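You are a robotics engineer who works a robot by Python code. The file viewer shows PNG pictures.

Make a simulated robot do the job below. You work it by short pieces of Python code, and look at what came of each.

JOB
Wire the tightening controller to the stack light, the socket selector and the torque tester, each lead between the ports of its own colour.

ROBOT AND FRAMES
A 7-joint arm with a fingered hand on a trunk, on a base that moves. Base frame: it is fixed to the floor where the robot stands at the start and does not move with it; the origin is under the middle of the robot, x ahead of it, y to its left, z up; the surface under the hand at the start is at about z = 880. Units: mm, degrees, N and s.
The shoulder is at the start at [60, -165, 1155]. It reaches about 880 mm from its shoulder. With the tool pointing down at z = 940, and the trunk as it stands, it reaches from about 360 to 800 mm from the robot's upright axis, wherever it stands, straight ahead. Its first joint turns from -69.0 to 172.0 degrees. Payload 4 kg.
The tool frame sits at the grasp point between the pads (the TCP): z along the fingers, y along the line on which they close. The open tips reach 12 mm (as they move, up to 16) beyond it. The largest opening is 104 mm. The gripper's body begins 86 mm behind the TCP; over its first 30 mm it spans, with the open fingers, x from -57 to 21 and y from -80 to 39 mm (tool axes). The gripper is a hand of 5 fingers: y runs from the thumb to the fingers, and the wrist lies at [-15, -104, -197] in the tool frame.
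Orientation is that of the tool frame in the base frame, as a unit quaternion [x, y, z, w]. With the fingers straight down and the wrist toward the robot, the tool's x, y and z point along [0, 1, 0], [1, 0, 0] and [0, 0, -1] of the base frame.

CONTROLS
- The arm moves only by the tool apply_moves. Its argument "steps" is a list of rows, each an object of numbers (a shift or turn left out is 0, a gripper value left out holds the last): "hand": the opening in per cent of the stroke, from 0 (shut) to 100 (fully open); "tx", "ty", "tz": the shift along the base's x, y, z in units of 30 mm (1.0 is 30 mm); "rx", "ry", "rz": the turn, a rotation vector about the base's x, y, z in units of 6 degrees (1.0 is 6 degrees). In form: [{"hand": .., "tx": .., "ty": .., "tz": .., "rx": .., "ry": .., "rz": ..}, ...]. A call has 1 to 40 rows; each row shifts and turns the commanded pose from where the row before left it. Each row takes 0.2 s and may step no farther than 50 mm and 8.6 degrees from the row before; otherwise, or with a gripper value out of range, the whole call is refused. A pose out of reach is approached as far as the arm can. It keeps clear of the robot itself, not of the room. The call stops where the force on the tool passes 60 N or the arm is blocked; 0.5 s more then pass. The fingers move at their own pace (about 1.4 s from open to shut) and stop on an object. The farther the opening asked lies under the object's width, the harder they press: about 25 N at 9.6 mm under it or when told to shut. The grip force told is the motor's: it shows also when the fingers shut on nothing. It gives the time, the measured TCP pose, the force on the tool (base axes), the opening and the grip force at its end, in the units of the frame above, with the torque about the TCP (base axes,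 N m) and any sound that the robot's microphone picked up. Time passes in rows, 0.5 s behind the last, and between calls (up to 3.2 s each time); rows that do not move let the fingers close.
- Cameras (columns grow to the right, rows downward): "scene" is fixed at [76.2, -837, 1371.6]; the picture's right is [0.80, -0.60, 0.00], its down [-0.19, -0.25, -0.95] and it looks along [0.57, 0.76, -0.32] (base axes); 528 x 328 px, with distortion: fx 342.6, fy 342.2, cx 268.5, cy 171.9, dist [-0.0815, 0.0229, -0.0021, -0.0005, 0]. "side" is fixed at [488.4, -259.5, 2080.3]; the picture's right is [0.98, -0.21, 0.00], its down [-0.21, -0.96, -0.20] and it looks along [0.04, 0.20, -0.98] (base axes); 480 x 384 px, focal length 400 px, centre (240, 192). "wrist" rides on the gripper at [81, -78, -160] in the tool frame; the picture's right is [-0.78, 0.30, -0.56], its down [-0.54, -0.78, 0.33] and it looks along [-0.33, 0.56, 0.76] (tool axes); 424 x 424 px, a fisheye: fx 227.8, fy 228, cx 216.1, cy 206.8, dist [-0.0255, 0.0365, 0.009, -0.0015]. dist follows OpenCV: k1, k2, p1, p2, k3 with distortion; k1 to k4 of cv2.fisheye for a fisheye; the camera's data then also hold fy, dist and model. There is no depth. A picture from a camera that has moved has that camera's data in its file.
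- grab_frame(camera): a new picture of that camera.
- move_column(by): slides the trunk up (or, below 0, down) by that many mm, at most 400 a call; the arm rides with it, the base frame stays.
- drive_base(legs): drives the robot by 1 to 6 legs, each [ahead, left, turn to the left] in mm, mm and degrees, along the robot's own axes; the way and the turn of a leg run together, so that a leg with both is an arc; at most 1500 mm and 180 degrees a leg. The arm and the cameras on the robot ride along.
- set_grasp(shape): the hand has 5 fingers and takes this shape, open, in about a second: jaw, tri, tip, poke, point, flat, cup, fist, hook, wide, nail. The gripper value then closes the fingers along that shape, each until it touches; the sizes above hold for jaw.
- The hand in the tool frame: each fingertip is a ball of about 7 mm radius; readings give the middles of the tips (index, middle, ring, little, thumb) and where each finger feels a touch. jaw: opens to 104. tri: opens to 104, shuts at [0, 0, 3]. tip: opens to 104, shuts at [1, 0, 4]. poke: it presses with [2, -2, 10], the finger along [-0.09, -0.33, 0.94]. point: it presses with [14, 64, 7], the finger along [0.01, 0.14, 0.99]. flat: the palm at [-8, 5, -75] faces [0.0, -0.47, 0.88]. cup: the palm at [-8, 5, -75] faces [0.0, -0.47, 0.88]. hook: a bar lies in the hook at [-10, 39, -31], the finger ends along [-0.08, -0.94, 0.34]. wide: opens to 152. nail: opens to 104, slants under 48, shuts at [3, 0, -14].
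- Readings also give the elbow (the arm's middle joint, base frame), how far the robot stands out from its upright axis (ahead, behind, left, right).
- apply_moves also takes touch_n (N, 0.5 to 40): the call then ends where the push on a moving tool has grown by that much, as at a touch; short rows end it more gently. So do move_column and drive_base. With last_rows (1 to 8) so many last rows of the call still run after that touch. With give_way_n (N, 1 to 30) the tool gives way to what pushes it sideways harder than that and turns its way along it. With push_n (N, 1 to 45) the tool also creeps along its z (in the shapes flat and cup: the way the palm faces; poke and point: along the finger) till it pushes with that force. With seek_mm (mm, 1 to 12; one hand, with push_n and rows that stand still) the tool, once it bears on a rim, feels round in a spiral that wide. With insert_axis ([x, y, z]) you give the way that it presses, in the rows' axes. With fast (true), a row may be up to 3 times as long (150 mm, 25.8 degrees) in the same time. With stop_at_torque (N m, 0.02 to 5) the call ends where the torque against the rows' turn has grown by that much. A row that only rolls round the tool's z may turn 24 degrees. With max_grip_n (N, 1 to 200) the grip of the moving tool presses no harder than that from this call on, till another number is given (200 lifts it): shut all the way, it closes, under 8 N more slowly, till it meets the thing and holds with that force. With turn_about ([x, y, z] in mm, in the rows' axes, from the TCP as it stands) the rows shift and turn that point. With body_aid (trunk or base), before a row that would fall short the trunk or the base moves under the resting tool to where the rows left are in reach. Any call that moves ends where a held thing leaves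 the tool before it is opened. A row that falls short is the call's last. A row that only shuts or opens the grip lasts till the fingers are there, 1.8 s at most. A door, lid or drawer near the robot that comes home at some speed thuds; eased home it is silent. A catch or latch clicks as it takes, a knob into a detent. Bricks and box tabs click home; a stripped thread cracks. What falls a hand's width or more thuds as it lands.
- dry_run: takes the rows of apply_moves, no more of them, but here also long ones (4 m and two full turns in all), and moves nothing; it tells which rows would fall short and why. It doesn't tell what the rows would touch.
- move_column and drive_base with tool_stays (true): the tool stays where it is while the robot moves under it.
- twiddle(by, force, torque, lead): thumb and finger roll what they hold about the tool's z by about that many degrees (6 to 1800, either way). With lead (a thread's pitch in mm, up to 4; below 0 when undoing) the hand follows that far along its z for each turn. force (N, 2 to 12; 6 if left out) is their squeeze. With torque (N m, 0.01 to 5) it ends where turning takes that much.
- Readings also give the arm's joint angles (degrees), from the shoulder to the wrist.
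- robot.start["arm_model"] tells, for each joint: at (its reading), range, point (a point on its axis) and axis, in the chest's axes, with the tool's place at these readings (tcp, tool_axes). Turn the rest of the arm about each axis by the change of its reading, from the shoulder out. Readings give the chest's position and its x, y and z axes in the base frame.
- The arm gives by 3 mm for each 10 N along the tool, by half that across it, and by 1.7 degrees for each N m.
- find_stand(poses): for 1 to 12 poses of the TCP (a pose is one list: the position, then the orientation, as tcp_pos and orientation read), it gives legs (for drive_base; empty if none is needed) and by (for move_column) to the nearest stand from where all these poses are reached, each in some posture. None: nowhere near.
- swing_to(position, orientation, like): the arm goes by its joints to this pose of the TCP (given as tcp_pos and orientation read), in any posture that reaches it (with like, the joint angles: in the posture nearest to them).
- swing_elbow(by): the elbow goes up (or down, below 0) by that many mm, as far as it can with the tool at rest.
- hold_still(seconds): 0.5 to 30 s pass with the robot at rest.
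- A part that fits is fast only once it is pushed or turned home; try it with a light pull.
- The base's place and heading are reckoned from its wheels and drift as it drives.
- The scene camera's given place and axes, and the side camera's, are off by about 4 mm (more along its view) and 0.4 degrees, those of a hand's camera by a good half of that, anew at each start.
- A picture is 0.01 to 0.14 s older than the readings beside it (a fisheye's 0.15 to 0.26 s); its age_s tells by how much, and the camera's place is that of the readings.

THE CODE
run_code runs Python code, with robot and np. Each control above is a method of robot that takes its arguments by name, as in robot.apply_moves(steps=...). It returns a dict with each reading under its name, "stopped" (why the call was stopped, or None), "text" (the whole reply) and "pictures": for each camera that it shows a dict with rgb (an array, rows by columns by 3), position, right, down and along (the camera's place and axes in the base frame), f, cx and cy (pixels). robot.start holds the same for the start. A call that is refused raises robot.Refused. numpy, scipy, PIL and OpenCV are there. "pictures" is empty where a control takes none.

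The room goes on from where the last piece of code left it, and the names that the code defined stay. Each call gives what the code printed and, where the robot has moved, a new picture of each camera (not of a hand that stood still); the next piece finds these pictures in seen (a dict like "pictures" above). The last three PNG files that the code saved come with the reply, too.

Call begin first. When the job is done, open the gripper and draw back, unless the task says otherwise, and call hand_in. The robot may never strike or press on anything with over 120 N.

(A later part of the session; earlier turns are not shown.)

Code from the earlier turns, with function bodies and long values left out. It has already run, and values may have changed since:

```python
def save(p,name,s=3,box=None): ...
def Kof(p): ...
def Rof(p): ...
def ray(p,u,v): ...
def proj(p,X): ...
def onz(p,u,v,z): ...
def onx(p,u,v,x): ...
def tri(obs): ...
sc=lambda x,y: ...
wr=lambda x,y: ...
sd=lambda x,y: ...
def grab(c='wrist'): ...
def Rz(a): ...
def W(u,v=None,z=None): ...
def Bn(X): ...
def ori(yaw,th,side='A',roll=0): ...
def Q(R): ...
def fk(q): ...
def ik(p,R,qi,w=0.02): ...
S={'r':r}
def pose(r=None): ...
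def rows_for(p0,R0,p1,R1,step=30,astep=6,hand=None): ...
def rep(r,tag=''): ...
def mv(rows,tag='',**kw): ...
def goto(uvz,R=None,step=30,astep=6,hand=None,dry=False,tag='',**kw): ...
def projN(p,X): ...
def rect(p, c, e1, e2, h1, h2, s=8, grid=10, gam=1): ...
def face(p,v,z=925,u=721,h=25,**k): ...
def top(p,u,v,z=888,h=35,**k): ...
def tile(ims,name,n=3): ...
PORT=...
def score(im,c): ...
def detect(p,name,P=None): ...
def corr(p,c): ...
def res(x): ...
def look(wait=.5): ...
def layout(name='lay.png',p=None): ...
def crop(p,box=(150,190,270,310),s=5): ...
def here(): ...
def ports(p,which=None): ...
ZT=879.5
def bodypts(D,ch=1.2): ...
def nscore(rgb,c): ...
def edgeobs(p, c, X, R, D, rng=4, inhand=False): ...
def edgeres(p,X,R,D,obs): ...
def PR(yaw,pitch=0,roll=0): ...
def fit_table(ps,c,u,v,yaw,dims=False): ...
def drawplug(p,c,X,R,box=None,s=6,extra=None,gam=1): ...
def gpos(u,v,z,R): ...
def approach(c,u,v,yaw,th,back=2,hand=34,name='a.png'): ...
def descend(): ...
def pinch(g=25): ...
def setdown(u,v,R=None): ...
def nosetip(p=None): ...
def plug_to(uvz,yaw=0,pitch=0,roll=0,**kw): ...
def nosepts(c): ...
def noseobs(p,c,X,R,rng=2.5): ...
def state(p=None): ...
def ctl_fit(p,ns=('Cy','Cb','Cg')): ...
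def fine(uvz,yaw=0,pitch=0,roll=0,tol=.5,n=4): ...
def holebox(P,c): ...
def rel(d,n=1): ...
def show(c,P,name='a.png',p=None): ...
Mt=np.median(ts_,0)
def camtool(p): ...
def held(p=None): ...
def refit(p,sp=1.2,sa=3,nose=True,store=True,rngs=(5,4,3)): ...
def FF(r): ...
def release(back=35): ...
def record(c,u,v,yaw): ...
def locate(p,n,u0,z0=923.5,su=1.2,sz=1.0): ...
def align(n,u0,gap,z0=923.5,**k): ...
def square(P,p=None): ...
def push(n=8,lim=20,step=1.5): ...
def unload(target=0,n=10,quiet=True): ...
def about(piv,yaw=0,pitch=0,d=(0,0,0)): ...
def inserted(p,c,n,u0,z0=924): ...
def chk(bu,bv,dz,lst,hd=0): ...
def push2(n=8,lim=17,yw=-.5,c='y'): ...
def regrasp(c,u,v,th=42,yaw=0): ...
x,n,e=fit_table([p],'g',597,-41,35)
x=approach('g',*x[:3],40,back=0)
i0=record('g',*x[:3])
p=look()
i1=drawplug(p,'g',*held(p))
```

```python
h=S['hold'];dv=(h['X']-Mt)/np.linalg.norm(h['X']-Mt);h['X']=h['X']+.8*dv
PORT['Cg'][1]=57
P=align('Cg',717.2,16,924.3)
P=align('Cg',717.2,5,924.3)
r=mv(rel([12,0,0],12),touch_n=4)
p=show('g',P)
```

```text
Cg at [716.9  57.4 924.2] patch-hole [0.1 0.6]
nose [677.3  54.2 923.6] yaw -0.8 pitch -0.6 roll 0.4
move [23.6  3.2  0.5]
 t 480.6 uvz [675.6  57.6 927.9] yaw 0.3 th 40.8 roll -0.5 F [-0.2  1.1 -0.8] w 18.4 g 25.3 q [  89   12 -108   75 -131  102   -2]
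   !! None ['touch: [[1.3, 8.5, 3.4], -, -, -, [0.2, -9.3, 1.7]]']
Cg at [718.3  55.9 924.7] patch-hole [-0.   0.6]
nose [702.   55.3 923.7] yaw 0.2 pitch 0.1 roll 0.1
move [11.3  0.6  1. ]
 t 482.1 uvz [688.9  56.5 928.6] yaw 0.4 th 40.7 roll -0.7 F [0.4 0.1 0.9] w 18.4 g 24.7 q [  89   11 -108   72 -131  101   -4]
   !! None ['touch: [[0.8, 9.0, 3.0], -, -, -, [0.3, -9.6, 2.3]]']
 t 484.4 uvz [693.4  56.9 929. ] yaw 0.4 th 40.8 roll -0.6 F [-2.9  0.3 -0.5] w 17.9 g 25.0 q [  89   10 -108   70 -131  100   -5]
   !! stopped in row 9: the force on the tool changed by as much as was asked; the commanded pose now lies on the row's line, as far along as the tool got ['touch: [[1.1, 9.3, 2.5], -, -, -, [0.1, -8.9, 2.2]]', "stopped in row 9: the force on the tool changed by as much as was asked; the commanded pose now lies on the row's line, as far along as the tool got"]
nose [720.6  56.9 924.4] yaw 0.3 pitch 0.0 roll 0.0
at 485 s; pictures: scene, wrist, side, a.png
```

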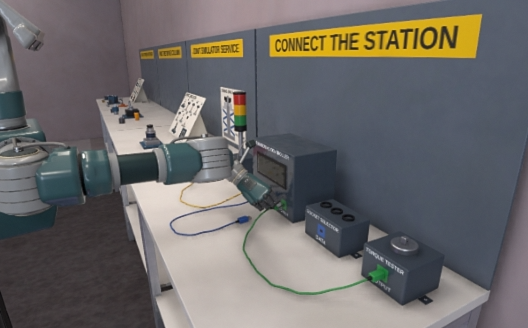

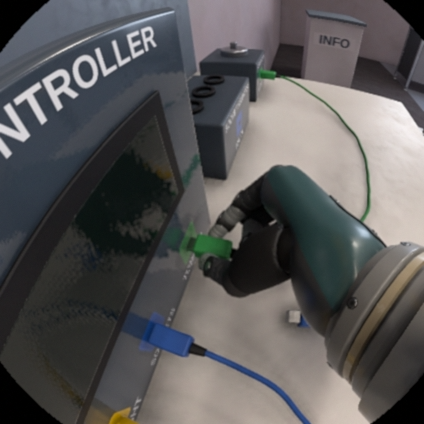

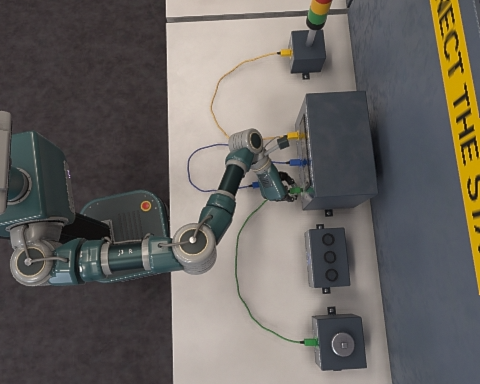

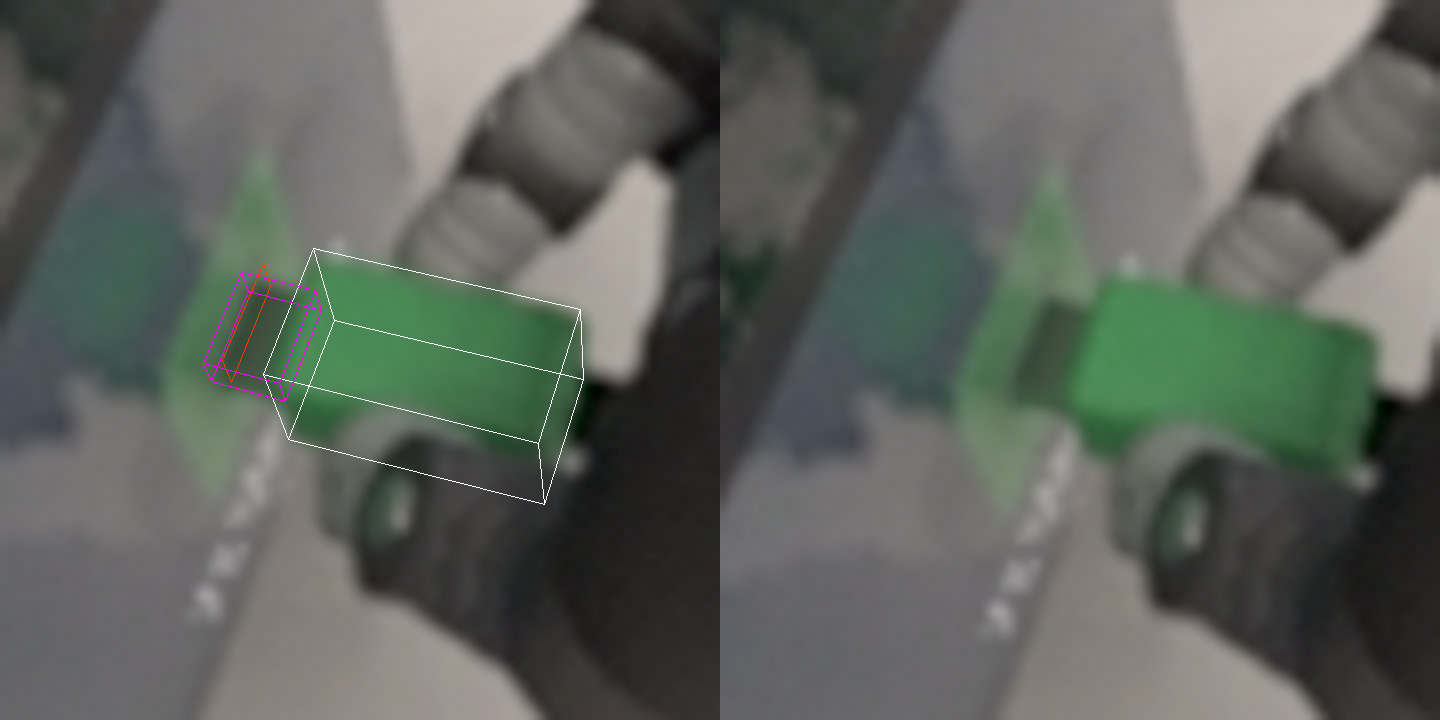

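```python
r=push2(8,lim=16,yw=-.3)
```

```text
t 485.9 uvz [693.9  56.9 929.1] yaw -0.2 th 40.6 roll -0.4 F [-4.4 -0.3  0.1] w 17.9 g 25.1 q [  89   10 -108   69 -131  100   -5]
   !! None ['touch: [[1.5, 9.4, 3.3], -, -, -, [-0.8, -9.3, 1.7]]']
 t 486.9 uvz [696.6  56.7 929.2] yaw -0.2 th 40.6 roll -0.4 F [-5.3 -0.8  0.7] w 17.9 g 25.2 q [  89   10 -108   69 -131  100   -5]
   !! None ['touch: [[0.4, 9.3, 2.7], -, -, -, [-1.4, -9.4, 0.3]]']
 t 487.8 uvz [697.2  57.  928.3] yaw -0.7 th 40.6 roll -0.5 F [-8.  -1.3  1. ] w 17.9 g 25.0 q [  89    9 -108   68 -130  100   -5]
   !! None ['touch: [[-0.1, 9.8, 3.2], -, -, -, [-1.2, -8.6, 1.8]]']
refit d [-1.2 -0.3 -0.3] roll,pitchdown,yaw [-0.4  0.6  1.4] 43 0 in tool [-3.   0.2  3.7]
nose [720.2  56.4 925.2] yaw 0.6 pitch -0.9 roll -0.3
 t 488.7 uvz [697.3  57.4 930.7] yaw -1.3 th 40.6 roll -0.6 F [-10.5  -0.4   1.1] w 17.9 g 24.9 q [  89    9 -108   67 -130  100   -5]
   !! None ['touch: [[0.1, 9.7, 3.3], -, -, -, [-0.8, -8.4, 1.3]]']
 t 489.6 uvz [698.   56.1 930.4] yaw -1.3 th 40.6 roll -0.6 F [-12.1  -0.6   1.4] w 17.6 g 24.7 q [  89    9 -108   66 -130  100   -5]
   !! None ['touch: [[-0.1, 9.3, 2.8], -, -, -, [-1.4, -8.2, 2.4]]']
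 t 490.5 uvz [700.8  57.7 930.4] yaw -1.7 th 40.3 roll -0.8 F [-10.6  -0.4   1. ] w 17.2 g 24.9 q [  89    8 -108   65 -130  100   -6]
   !! None ['touch: [[2.0, 9.4, 3.5], -, -, -, [-0.5, -8.0, 2.0]]', 'heard: snap']
refit d [ 0.  -0.2  0.1] roll,pitchdown,yaw [ 0.  -0.3 -0.5] 26 0 in tool [-2.9  0.4  3.6]
nose [725.3  56.9 923.9] yaw -0.8 pitch -0.8 roll -0.5
at 491 s; pictures: scene, wrist, side, a.png
```

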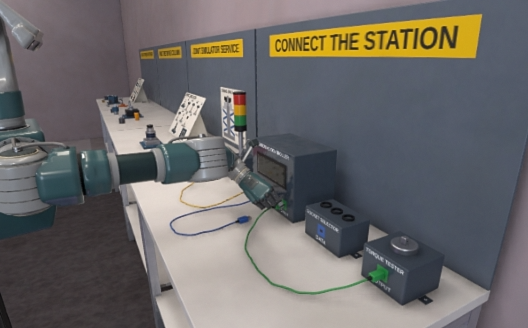

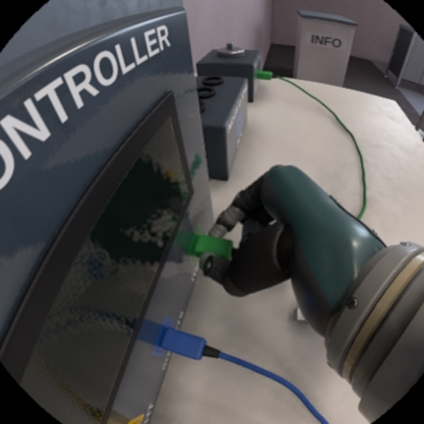

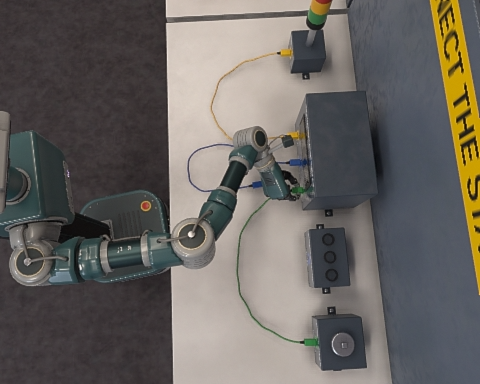

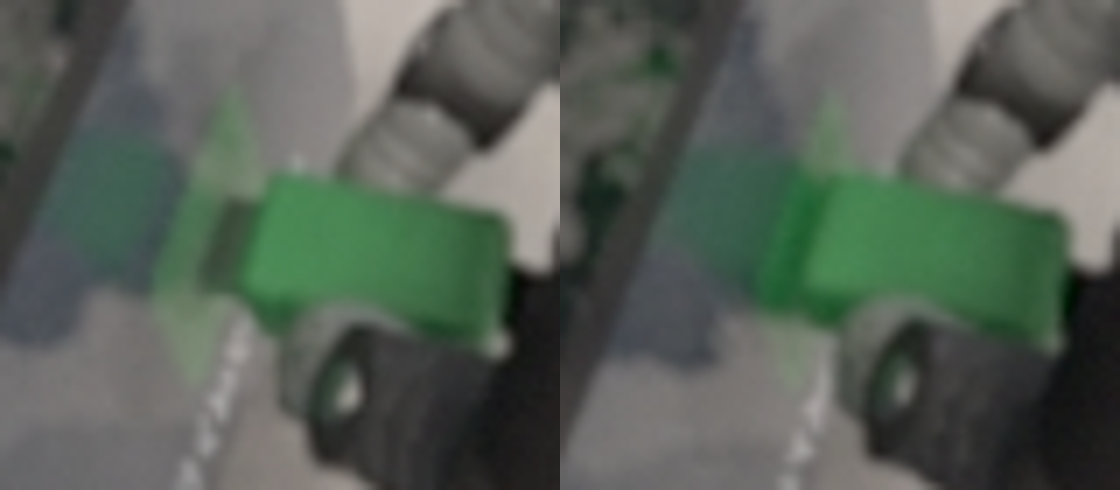

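```python
mv(rel([3,0,0],3)+[{}]*2)
unload(0,7);unload(3,4);unload(0,5)
release(45)
goto([600,70,975],ori(0,40))
layout()
x=approach('b',589,89,2,40,back=1,hand=32)
```

```text
t 491.6 uvz [702.2  57.4 929.5] yaw -1.7 th 40.1 roll -0.8 F [-13.8  -0.2   0.3] w 17.2 g 25.0 q [  88    8 -108   64 -130  100   -6]
   !! None ['touch: [[0.4, 9.9, 3.3], -, -, -, [-0.7, -8.2, 2.4]]']
F [-0.6  1.   0.4] at [701.   56.9 928.7]
F [ 3.   0.7 -0.2] at [700.5  56.8 928.7]
F [0.4 0.8 0.8] at [701.   56.9 929.1]
 t 502.7 uvz [701.3  57.5 929.2] yaw -1.7 th 40.8 roll -0.5 F [-0.1  0.3  0.3] w 29.4 g 0.0 q [  89    9 -108   66 -130  100   -5]
 t 504.2 uvz [673.5  58.  965.7] yaw -1.7 th 40.8 roll -0.5 F [0.  0.4 0. ] w 29.4 g 0.0 q [  94   12 -106   76 -127  106   -3]
 t 505.3 uvz [600.3  70.1 973.5] yaw 0.0 th 40.1 roll -0.1 F [-0.   0.2 -0.8] w 29.4 g 0.0 q [ 101   12 -111   92 -116  110    9]
 t 506.2 uvz [586.4  90.1 928.6] yaw 1.7 th 40.1 roll -0.1 F [0.3 0.8 0.1] w 30.5 g 0.0 q [  99    8 -116   92 -115  105   14]
plug [588.7  88.3   7.5] [30] 0.03843283672725306
 t 508.0 uvz [585.7  88.5 900.9] yaw 7.8 th 39.6 roll 0.0 F [ 0.6 -0.4  0.6] w 30.5 g 0.1 q [  98    9 -119   95 -120  101   13]
plug [589.2  88.3   8.1] [47] 0.03014243995730226
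at 508 s; pictures: scene, wrist, side, lay.png, a.png
```

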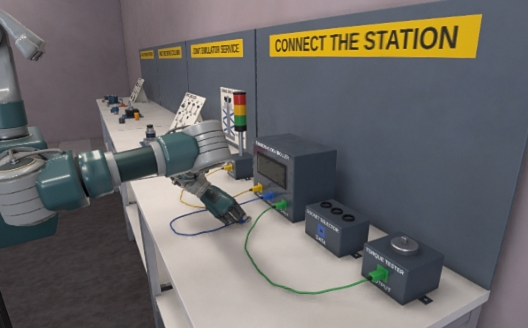

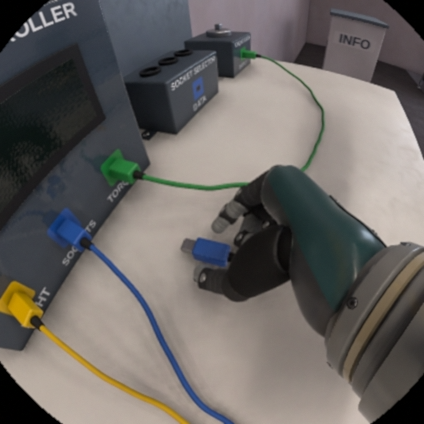

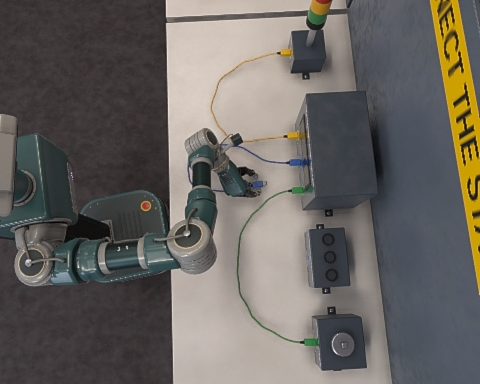

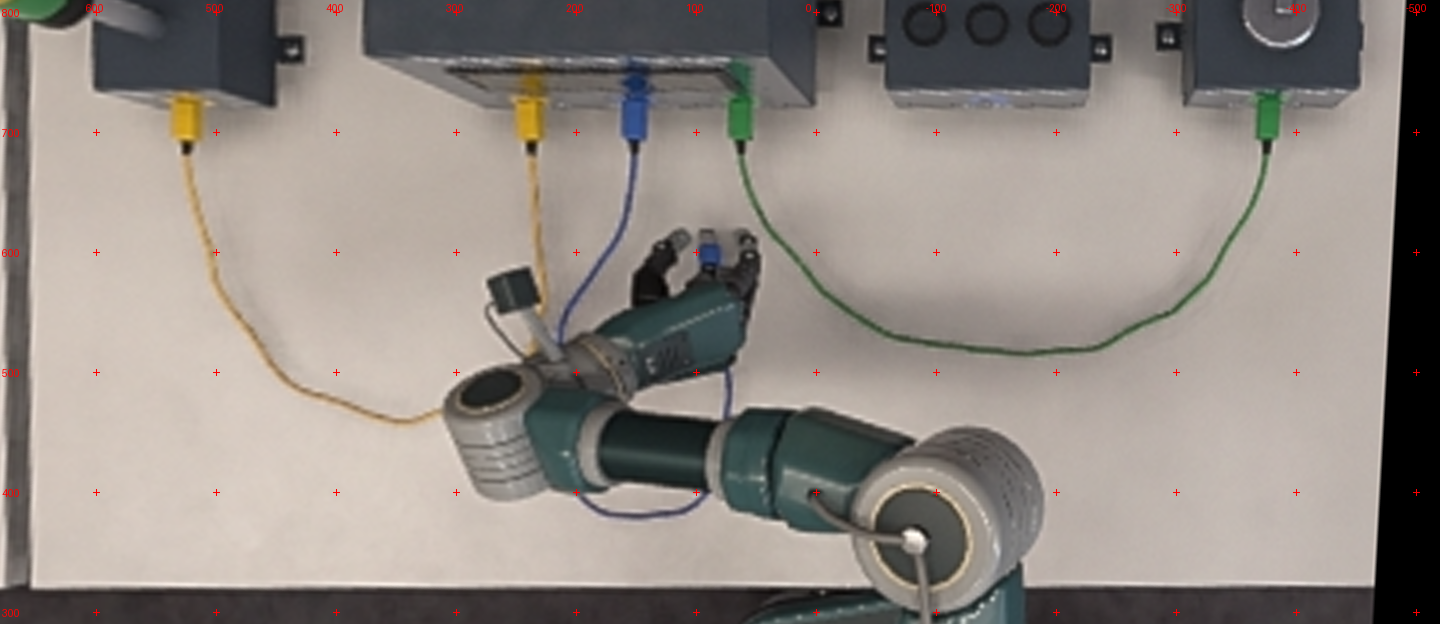

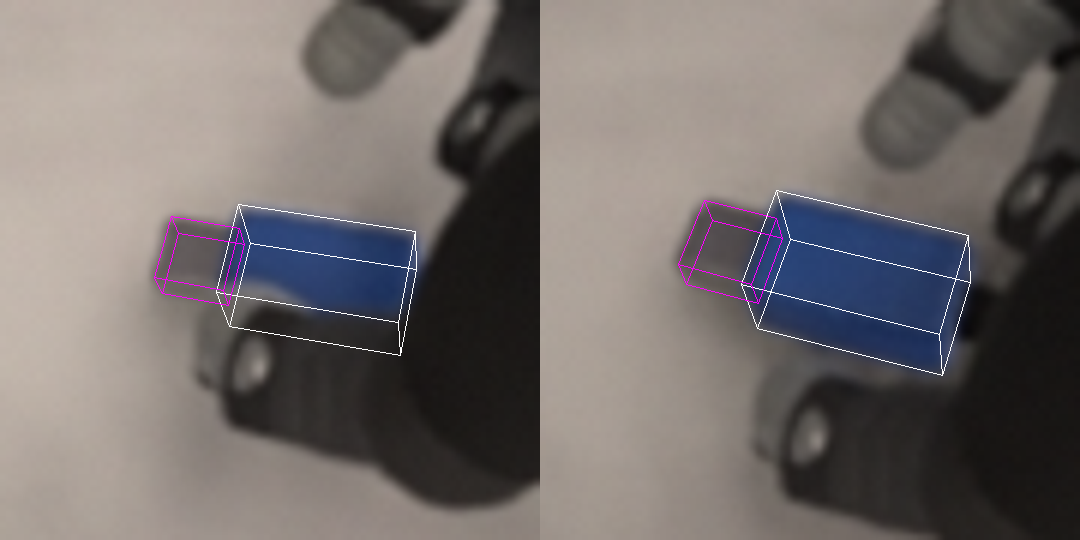

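```python
r=descend()
r=pinch()
i0=record('b',*x[:3])
goto(here()+[-5,0,45],step=10)
goto([575,40,1020],ori(3,40),step=20)
goto([600,-130,1030],ori(-5,40),step=20)
goto([635,-150,965],ori(0,40),step=15)
plug_to([680,-144,924.3],step=10,astep=4)
p=look();i1=drawplug(p,'b',*held(p));refit(p);state(p);P=locate(p,'Sel',719,924.3)
tile([i0,i1,drawplug(p,'b',*held(p))],'a.png');layout()
```

```text
t 509.1 uvz [586.6  87.3 898.8] yaw 8.2 th 40.1 roll -0.1 F [-0.2  1.2 -0.4] w 30.5 g 0.0 q [  98    9 -119   95 -121  101   13]
 t 510.9 uvz [583.6  88.8 892.4] yaw 8.3 th 40.0 roll -0.0 F [0.4 0.8 0. ] w 31.0 g 0.0 q [  97    9 -120   95 -121  100   14]
   !! stopped in row 6: the force on the tool changed by as much as was asked; the commanded pose now lies on the row's line, as far along as the tool got ["stopped in row 6: the force on the tool changed by as much as was asked; the commanded pose now lies on the row's line, as far along as the tool got"]
 t 511.2 uvz [583.6  88.8 892.5] yaw 8.3 th 40.0 roll -0.0 F [ 0.1 -0.1  0.4] w 31.0 g 0.0 q [  97    9 -120   95 -121  100   14]
 t 513.0 uvz [583.6  88.8 892.5] yaw 8.3 th 40.0 roll -0.0 F [0.1 0.1 0. ] w 16.3 g 24.9 q [  97    9 -120   95 -121  100   14]
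   !! None ['touch: [[0.4, 8.5, 2.7], -, -, -, [0.5, -8.9, 2.3]]']
held [589.  89.  10.] [49] 0.05 in tool [0.  0.4 7.3]
 t 514.9 uvz [578.4  88.8 937.4] yaw 8.3 th 40.0 roll -0.0 F [0.5 0.9 0.2] w 16.3 g 24.9 q [ 102   10 -117   98 -118  103   12]
   !! None ['touch: [[1.3, 8.6, 3.5], -, -, -, [0.7, -9.4, 1.4]]']
 t 516.4 uvz [ 575.6   40.2 1021.1] yaw 2.8 th 40.2 roll -0.1 F [-0.9  0.2  0. ] w 16.2 g 25.2 q [ 115   16 -119  104 -106  104   11]
   !! None ['touch: [[0.6, 8.6, 2.8], -, -, -, [0.4, -9.8, 2.6]]']
 t 518.8 uvz [ 600.4 -129.4 1028.3] yaw -4.9 th 40.0 roll 0.2 F [-1.   0.  -0.3] w 16.2 g 25.4 q [ 122   39 -128  111 -113  100    4]
   !! None ['touch: [[1.0, 9.7, 3.3], -, -, -, [-0.4, -9.0, 1.7]]']
 t 520.5 uvz [ 634.6 -151.2  967. ] yaw -0.4 th 40.0 roll 0.1 F [ 0.1 -0.4  0.5] w 16.1 g 25.0 q [ 112   42 -128  106 -125   93    0]
   !! None ['touch: [[1.1, 9.1, 2.6], -, -, -, [0.9, -9.1, 2.1]]']
 t 521.9 uvz [ 648.9 -143.1  929.1] yaw -1.6 th 40.0 roll -0.4 F [ 0.4  0.2 -0.3] w 16.1 g 24.8 q [ 107   38 -128  101 -126   91    3]
   !! None ['touch: [[0.9, 8.7, 3.0], -, -, -, [1.0, -8.7, 2.2]]']
refit d [ 0.7 -0.1  0.1] roll,pitchdown,yaw [-1.7 -3.3 -1.1] 45 46 in tool [0.7 0.5 7.7]
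nose [ 680.1 -145.3  925. ] yaw -0.7 pitch 3.2 roll -2.0
Sel at [ 718.3 -143.7  924. ] patch-hole [-0.1  0.5]
at 522 s; pictures: scene, wrist, side, a.png, lay.png
```

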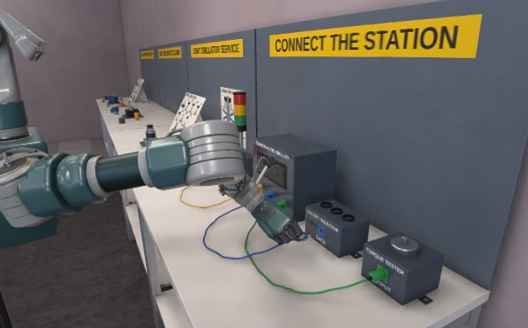

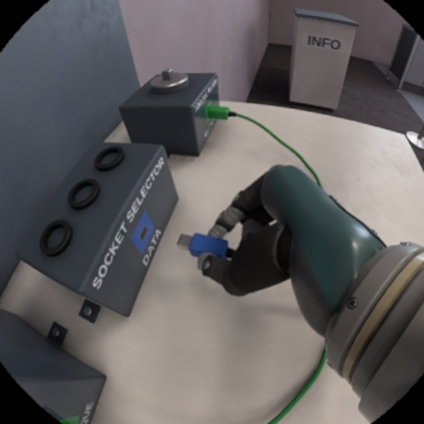

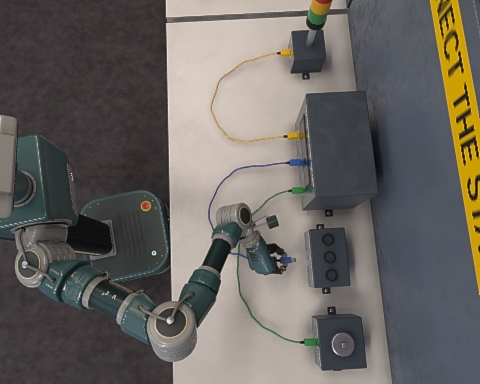

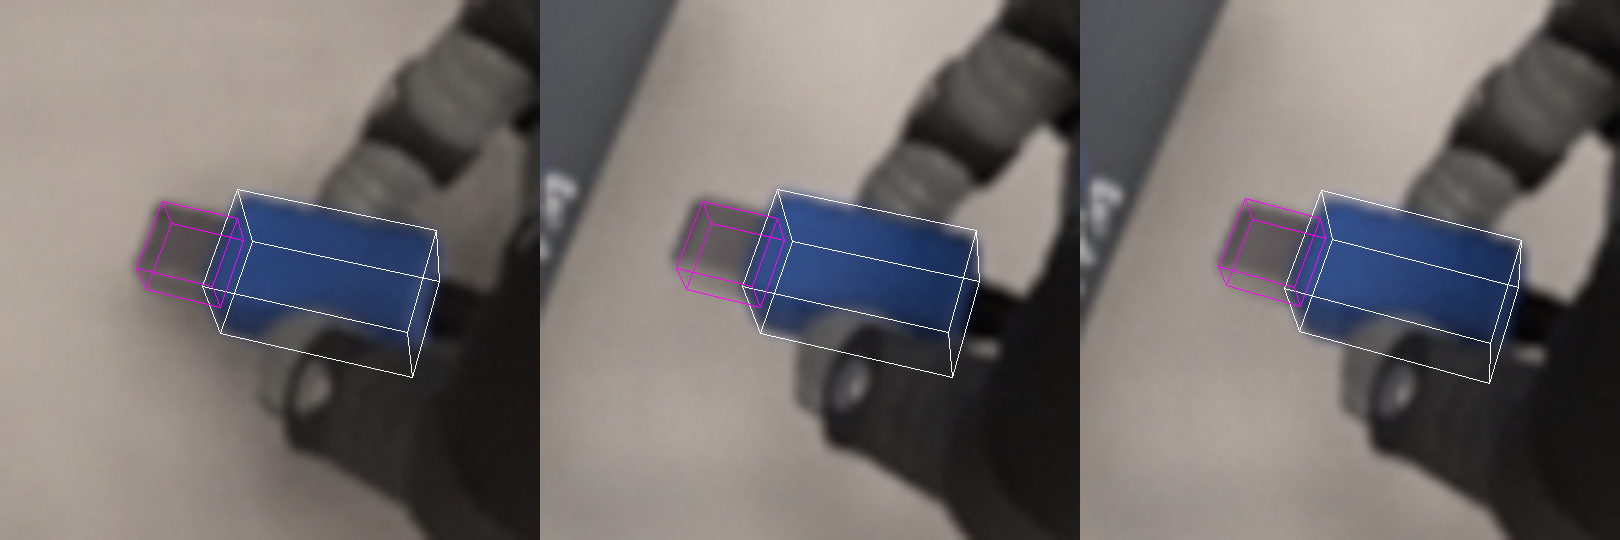

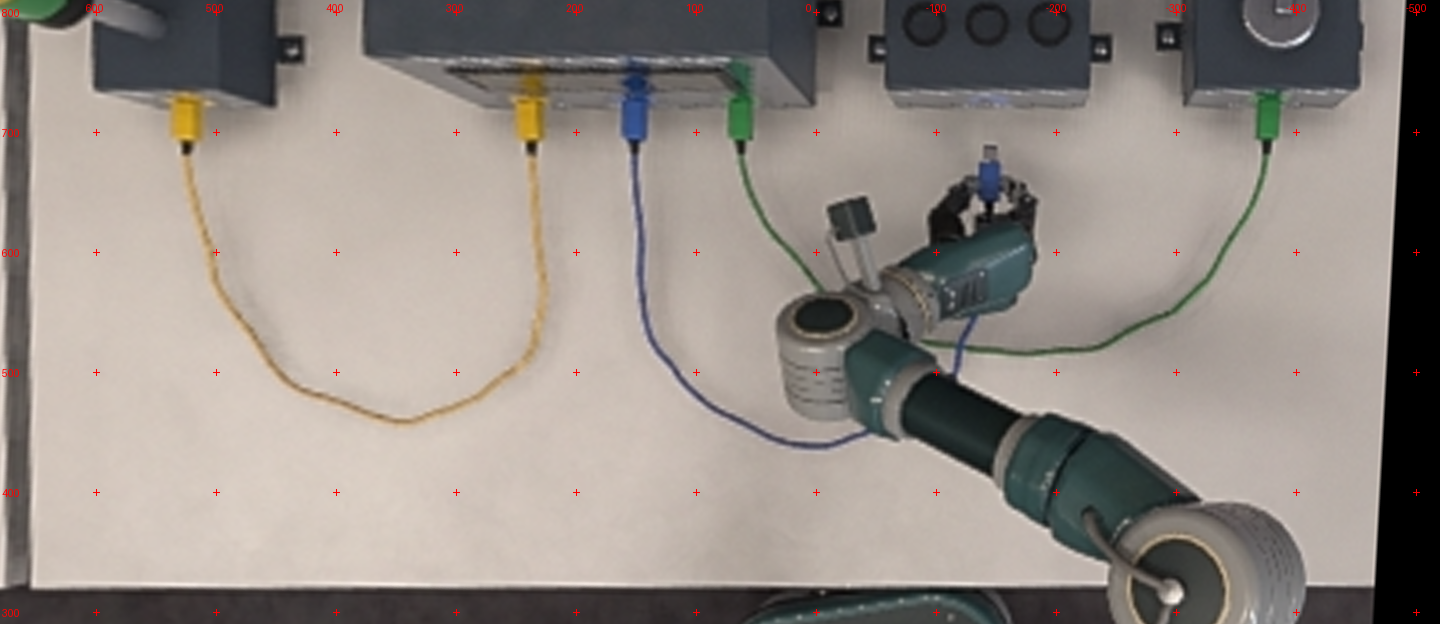

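```python
ph=S['hold']['p'];xx,n,e=fit_table([ph],'b',589,89,10);pt,Rt=camtool(ph)
S['hold']['X']=Rt.T@(W(xx[0],xx[1],ZT+8.25)-pt);S['hold']['R']=Rt.T@PR(xx[2])
refit(p,sp=.7,sa=np.array([.2,.5,3.]));state(p)
h=S['hold'];dv=(h['X']-Mt)/np.linalg.norm(h['X']-Mt);h['X']=h['X']-.4*dv
P=align('Sel',719,16,924.2)
P=align('Sel',719,5,924.2)
r=mv(rel([12,0,0],12),touch_n=4)
p=show('b',P)
```

```text
refit d [ 0.6 -0.   0.1] roll,pitchdown,yaw [-0.  -0.2 -2.3] 46 46 in tool [0.6 0.4 7.6]
nose [ 680.  -145.8  923.6] yaw -2.0 pitch 0.1 roll -0.3
Sel at [ 718.3 -143.7  923.9] patch-hole [-0.1  0.6]
nose [ 680.  -145.7  924. ] yaw -2.0 pitch 0.1 roll -0.3
move [22.3  2.  -0.1]
 t 524.4 uvz [ 672.6 -140.8  929.9] yaw 0.5 th 40.0 roll 0.2 F [-0.6 -0.6 -0.3] w 16.1 g 24.6 q [ 106   38 -126   97 -128   88   -2]
   !! None ['touch: [[1.6, 9.0, 2.8], -, -, -, [1.0, -9.4, 1.5]]']
Sel at [ 719.  -142.6  924.2] patch-hole [0.  0.6]
nose [ 703.5 -142.   923.9] yaw -0.1 pitch 0.2 roll 0.3
move [10.4 -0.6  0.3]
 t 525.8 uvz [ 681.7 -143.8  929.7] yaw 0.5 th 40.0 roll 0.2 F [0.3 0.8 0.3] w 16.1 g 25.0 q [ 105   38 -126   95 -128   87   -3]
   !! None ['touch: [[0.6, 9.2, 2.9], -, -, -, [0.6, -8.7, 2.6]]']
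 t 528.6 uvz [ 690.6 -143.2  929.2] yaw 0.5 th 40.0 roll 0.2 F [-1.7  0.9 -0.1] w 16.0 g 24.8 q [ 105   37 -126   93 -128   86   -4]
   !! stopped in row 11: the force on the tool changed by as much as was asked; the commanded pose now lies on the row's line, as far along as the tool got ['touch: [[0.9, 8.9, 3.5], -, -, -, [0.5, -8.9, 2.0]]', "stopped in row 11: the force on the tool changed by as much as was asked; the commanded pose now lies on the row's line, as far along as the tool got"]
nose [ 722.  -145.5  924.9] yaw -0.0 pitch 0.1 roll 0.3
at 529 s; pictures: scene, wrist, side, a.png
```

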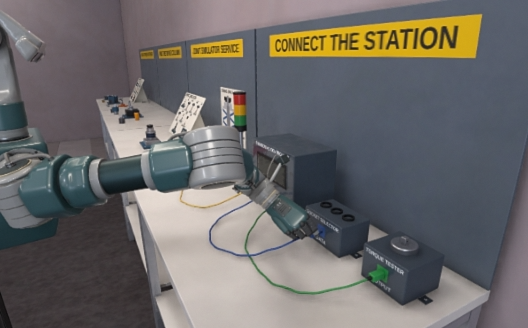

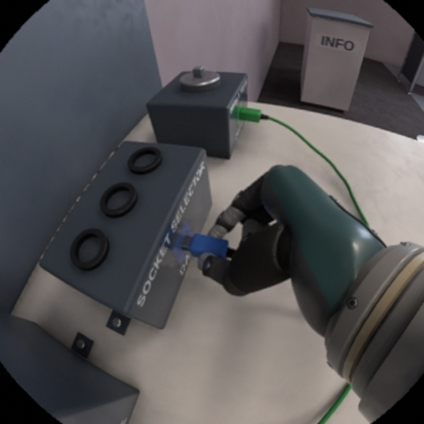

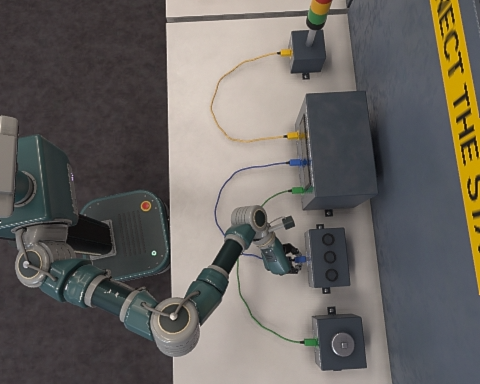

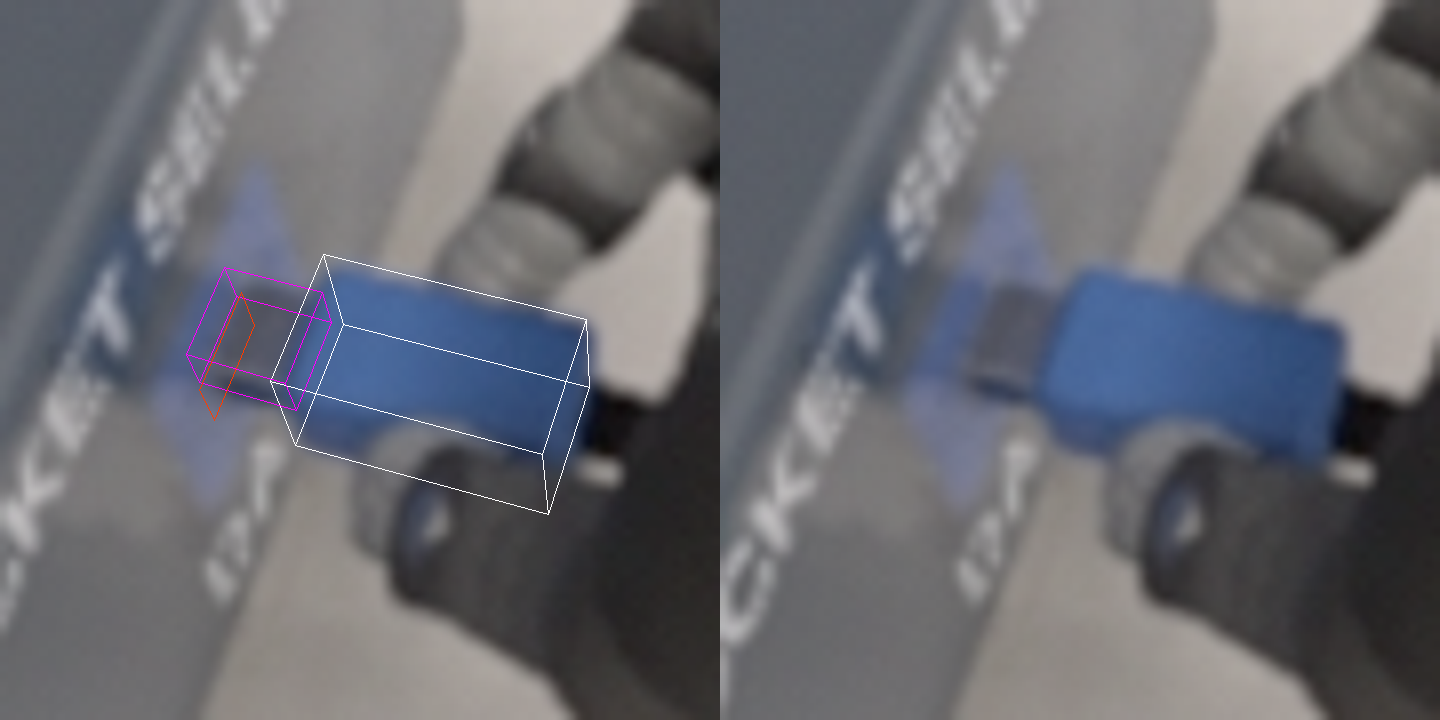

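```python
r=push2(11,lim=16,yw=-.3)
```

```text
t 530.0 uvz [ 690.9 -143.2  929.4] yaw 0.4 th 39.9 roll 0.3 F [-4.2  0.1  0.2] w 16.0 g 24.9 q [ 105   37 -126   92 -127   86   -4]
   !! None ['touch: [[0.2, 8.5, 3.1], -, -, -, [-0.3, -9.1, 2.0]]']
 t 530.9 uvz [ 691.7 -144.1  930.1] yaw -0.0 th 39.7 roll 0.4 F [-3.9 -0.4  0.2] w 16.0 g 25.1 q [ 104   37 -126   92 -127   86   -4]
   !! None ['touch: [[1.5, 9.4, 3.2], -, -, -, [-0.4, -9.1, 2.5]]']
 t 531.8 uvz [ 691.9 -144.1  930.5] yaw -0.7 th 40.0 roll 0.1 F [-4.4  0.4  0.3] w 16.0 g 25.0 q [ 104   36 -125   91 -127   87   -4]
   !! None ['touch: [[1.0, 9.2, 2.2], -, -, -, [0.3, -9.3, 0.9]]']
refit d [-1.  -0.1 -0.3] roll,pitchdown,yaw [-0.1  0.4  0.8] 46 0 in tool [-0.2  0.3  6.9]
nose [ 723.2 -145.5  924.9] yaw -0.4 pitch -0.3 roll 0.0
 t 532.8 uvz [ 693.7 -143.8  928.3] yaw -0.8 th 39.8 roll 0.1 F [-7.2  0.4  0.8] w 16.0 g 24.7 q [ 104   36 -125   91 -127   87   -4]
   !! None ['touch: [[1.1, 8.7, 2.7], -, -, -, [-0.9, -9.5, 2.6]]']
 t 533.7 uvz [ 694.9 -142.9  929. ] yaw -0.8 th 39.7 roll 0.1 F [-9.4  1.   0.8] w 16.0 g 25.5 q [ 104   36 -125   90 -126   86   -5]
   !! None ['touch: [[-0.7, 9.8, 2.7], -, -, -, [-1.0, -8.2, 2.5]]']
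 t 534.7 uvz [ 696.2 -142.7  928.6] yaw -1.3 th 39.7 roll -0.1 F [-10.6   0.2   1.5] w 15.2 g 25.1 q [ 104   36 -125   90 -126   87   -5]
   !! None ['touch: [[-0.2, 9.8, 3.1], -, -, -, [-0.5, -8.1, 2.2]]']
refit d [-1.2 -0.6 -0.1] roll,pitchdown,yaw [-0.1  0.6  2.1] 46 0 in tool [-1.2  0.9  6.2]
nose [ 725.6 -144.2  923.2] yaw 0.9 pitch -1.2 roll -0.1
 t 535.6 uvz [ 695.6 -142.1  929.3] yaw -1.5 th 39.6 roll -0.2 F [-12.4  -0.3   1.1] w 15.1 g 24.8 q [ 104   35 -125   89 -126   87   -5]
   !! None ['touch: [[0.2, 10.3, 3.5], -, -, -, [-1.0, -7.9, 2.4]]']
 t 536.5 uvz [ 700.8 -143.6  928.7] yaw -2.0 th 39.8 roll -0.2 F [-10.3   0.8   1. ] w 15.1 g 24.7 q [ 103   35 -125   88 -126   87   -5]
   !! None ['touch: [[-0.1, 9.5, 2.3], -, -, -, [-0.1, -7.9, 2.2]]', 'heard: snap']
refit d [ 0.  -0.1  0. ] roll,pitchdown,yaw [ 0.  -0.3 -0.6] 29 0 in tool [-1.2  1.   6.1]
nose [ 728.3 -144.7  923.3] yaw -0.2 pitch -0.8 roll -0.5
at 537 s; pictures: scene, wrist, side, a.png
```

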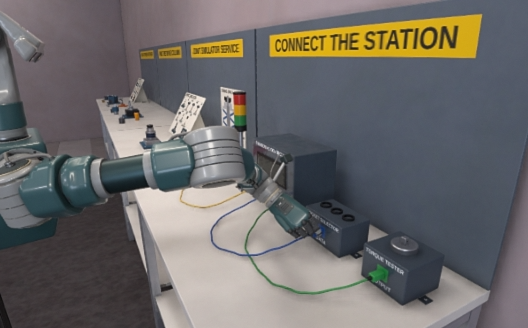

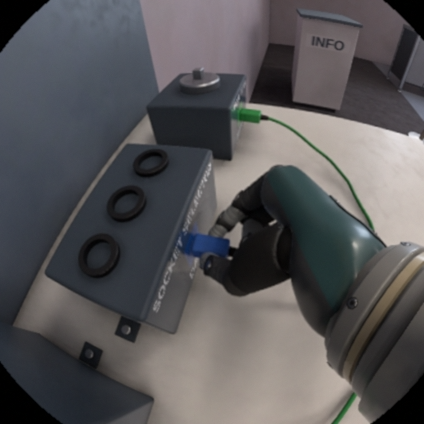

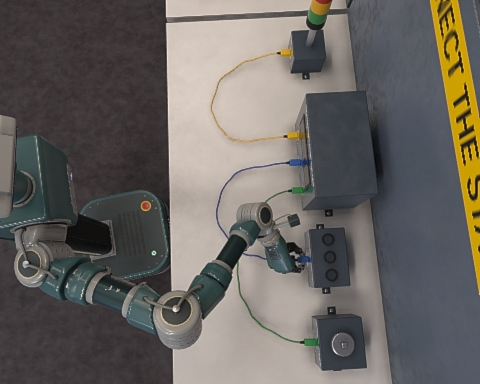

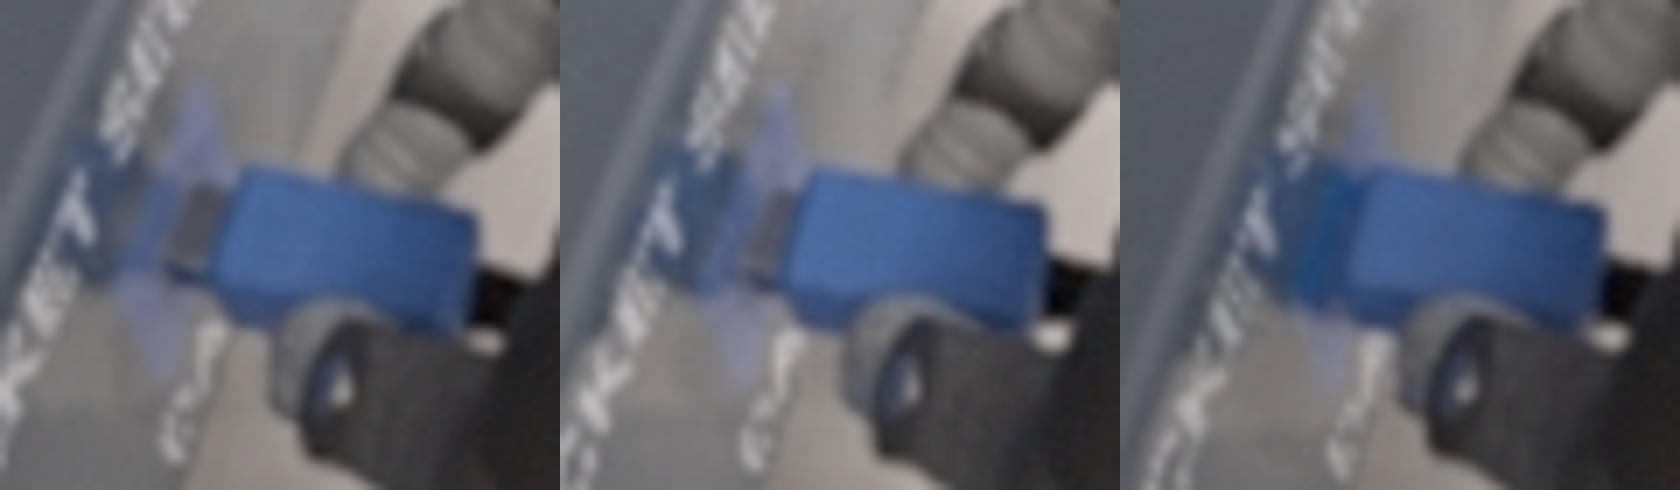

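```python
mv(rel([3,0,0],3)+[{}]*2)
unload(0,7);unload(3,4);unload(0,5)
release(45)
goto([650,-180,1000],ori(0,25))
goto([672,-190,1000],ori(0,15))
pa=look()
goto([672,-410,1000],ori(0,15))
pb=look()
goto([640,-150,1020],ori(10,15))
goto([650,30,1020],ori(10,12),dry=True)
r=goto([650,30,1020],ori(10,12))
pc=look()
tile([top(pb,705,-369,z=932,h=35,s=7,gam=.7),top(pa,705,-144,z=932,h=35,s=7,gam=.7),top(pc,705,56,z=932,h=35,s=7,gam=.7),top(pc,705,141,z=932,h=35,s=7,gam=.7),top(pc,705,226,z=932,h=35,s=7,gam=.7)],'a.png')
```

```text
t 537.6 uvz [ 699.3 -142.2  930.2] yaw -2.0 th 39.7 roll -0.2 F [-14.4   1.7   1.2] w 15.1 g 24.9 q [ 103   35 -125   88 -126   87   -5]
   !! None ['touch: [[0.5, 9.0, 3.1], -, -, -, [-1.3, -8.3, 2.3]]']
F [-0.5 -0.3 -0.7] at [ 698.9 -141.9  929.2]
F [ 3.4  0.3 -0.6] at [ 698.1 -142.6  929.4]
F [-0.2 -0.2  2. ] at [ 696.9 -142.6  929.3]
 t 551.4 uvz [ 696.8 -142.8  929.6] yaw -2.0 th 39.8 roll 0.1 F [ 0.3 -0.2  0.4] w 33.6 g 0.1 q [ 104   35 -125   89 -126   87   -4]
 t 552.9 uvz [ 671.7 -141.5  964.3] yaw -2.0 th 39.8 roll 0.0 F [ 0.3  1.3 -0.6] w 33.6 g 0.0 q [ 108   39 -124   97 -124   92   -4]
 t 554.0 uvz [ 649.5 -181.5 1001.3] yaw 0.3 th 24.9 roll 0.1 F [-0.5 -0.1 -0.5] w 33.6 g 0.1 q [ 115   44 -122   95 -113   95  -25]
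 t 554.8 uvz [ 672.5 -190.2 1000.1] yaw -0.2 th 15.1 roll -0.1 F [-1.1  0.  -0.3] w 33.6 g 0.1 q [ 113   40 -121   81 -106   96  -39]
 t 557.5 uvz [ 672.5 -409.   999.3] yaw 0.3 th 15.3 roll -0.1 F [-0.3 -0.5 -0.5] w 33.6 g 0.0 q [ 114   60 -122   74 -116   84  -62]
 t 560.2 uvz [ 638.7 -150.5 1021.3] yaw 9.9 th 14.9 roll -0.3 F [ 0.9 -0.3  0. ] w 33.6 g 0.0 q [ 116   42 -117   93 -107   98  -40]
every row is in reach
fingertips at the last pose, as now bent (base frame): [[649.0, -97.0, 1016.0], [629.0, -71.0, 1064.0], [611.0, -68.0, 1068.0], [598.0, -67.0, 1072.0], [647.0, -50.0, 1017.0]]
 t 562.3 uvz [ 649.6   29.9 1019.3] yaw 9.9 th 11.9 roll 0.4 F [-0.1  0.4 -0.3] w 33.6 g 0.0 q [ 108   15 -111   72  -99  104  -36]
at 563 s; pictures: scene, wrist, side, a.png
```

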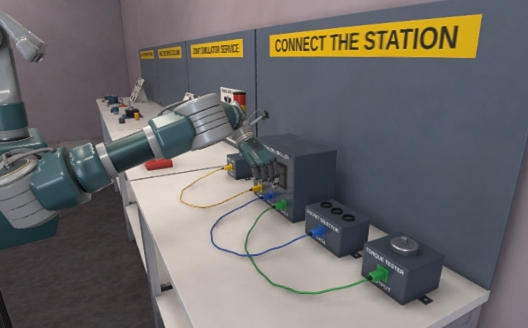

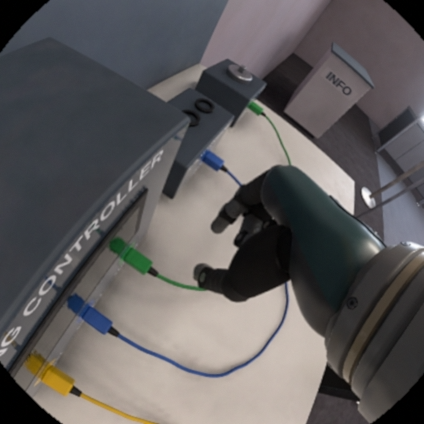

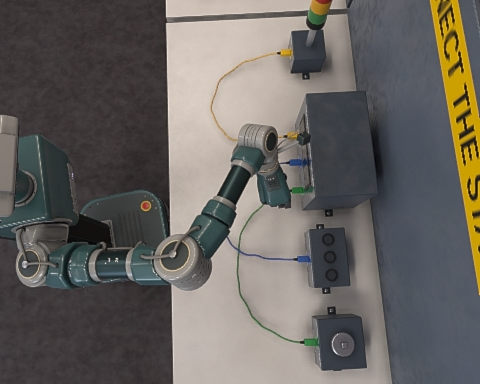

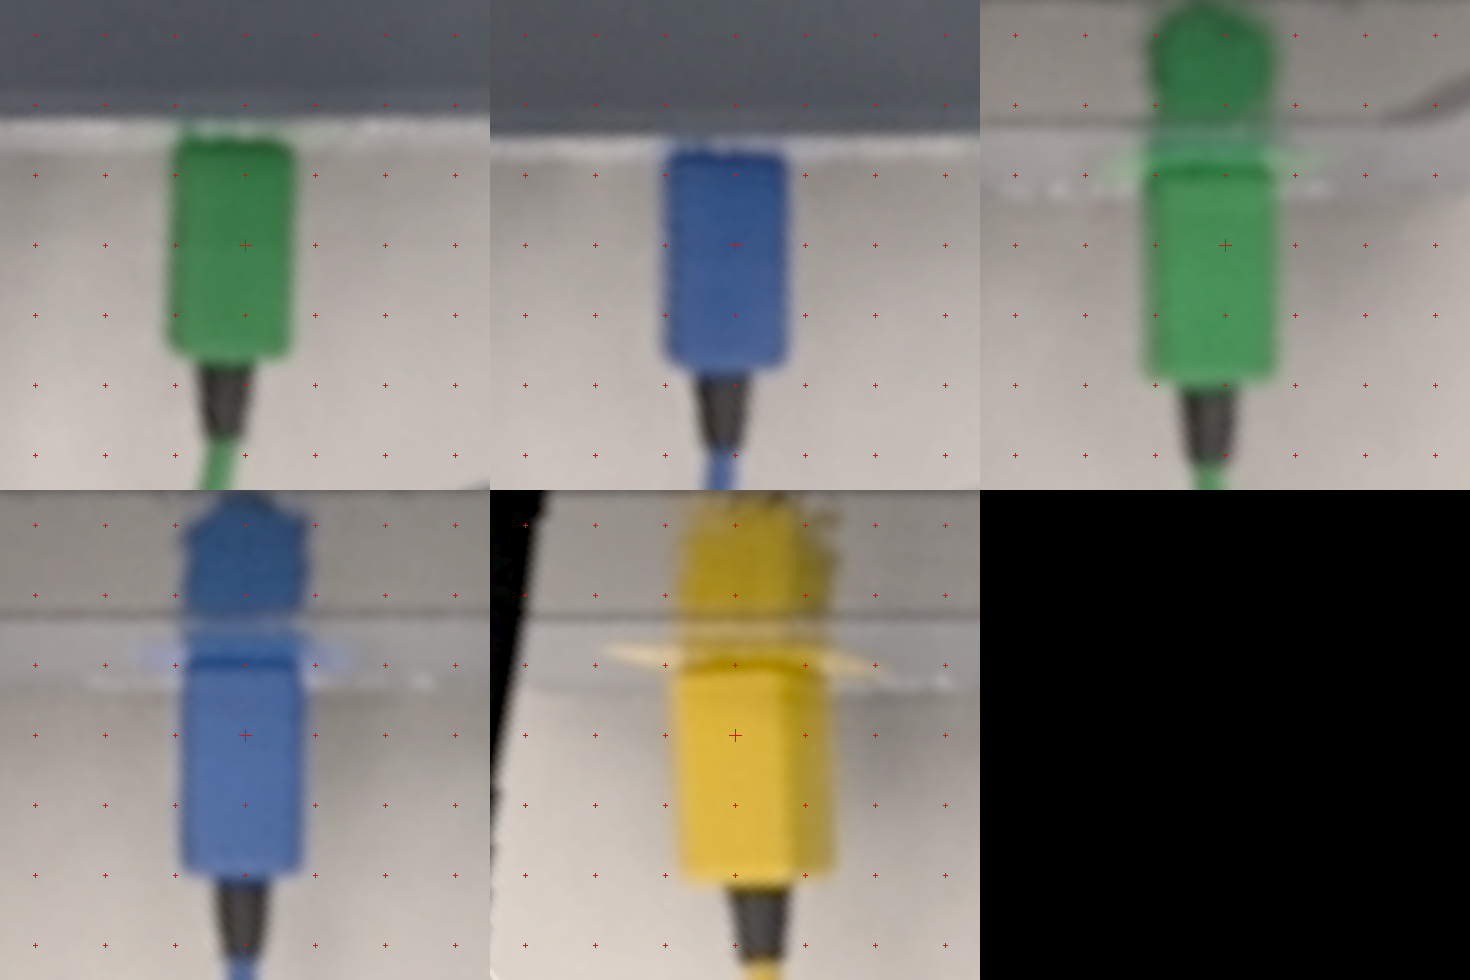

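```python
goto([540,0,1130],ori(15,15))
goto([500,-40,1230],ori(55,10))
r=mv([{'hand':100},{}])
S['r']=robot.hold_still(seconds=3);print([l for l in S['r']['text'].split('\n') if 'heard' in l or 'touch' in l])
layout()
save(grab('scene'),'a.png',4,(140,100,480,328));save(grab('wrist'),'b.png',3)
```

```text
t 564.4 uvz [ 539.6    0.8 1131.1] yaw 15.0 th 14.7 roll 0.2 F [0.6 0.2 0.4] w 33.6 g 0.0 q [ 135   23 -119  100  -82  102  -30]
 t 566.4 uvz [ 500.9  -40.1 1231.3] yaw 55.2 th 10.3 roll -0.1 F [-0.8  0.3  0.1] w 33.6 g 0.2 q [ 146   42 -110  108  -85   97  -76]
 t 571.7 uvz [ 500.8  -40.5 1230.9] yaw 55.1 th 10.4 roll -0.3 F [ 0.  -0.2  0. ] w 91.2 g 0.1 q [ 146   42 -110  108  -85   97  -76]
[]
at 576 s; pictures: scene, wrist, side, lay.png, a.png, b.png
```

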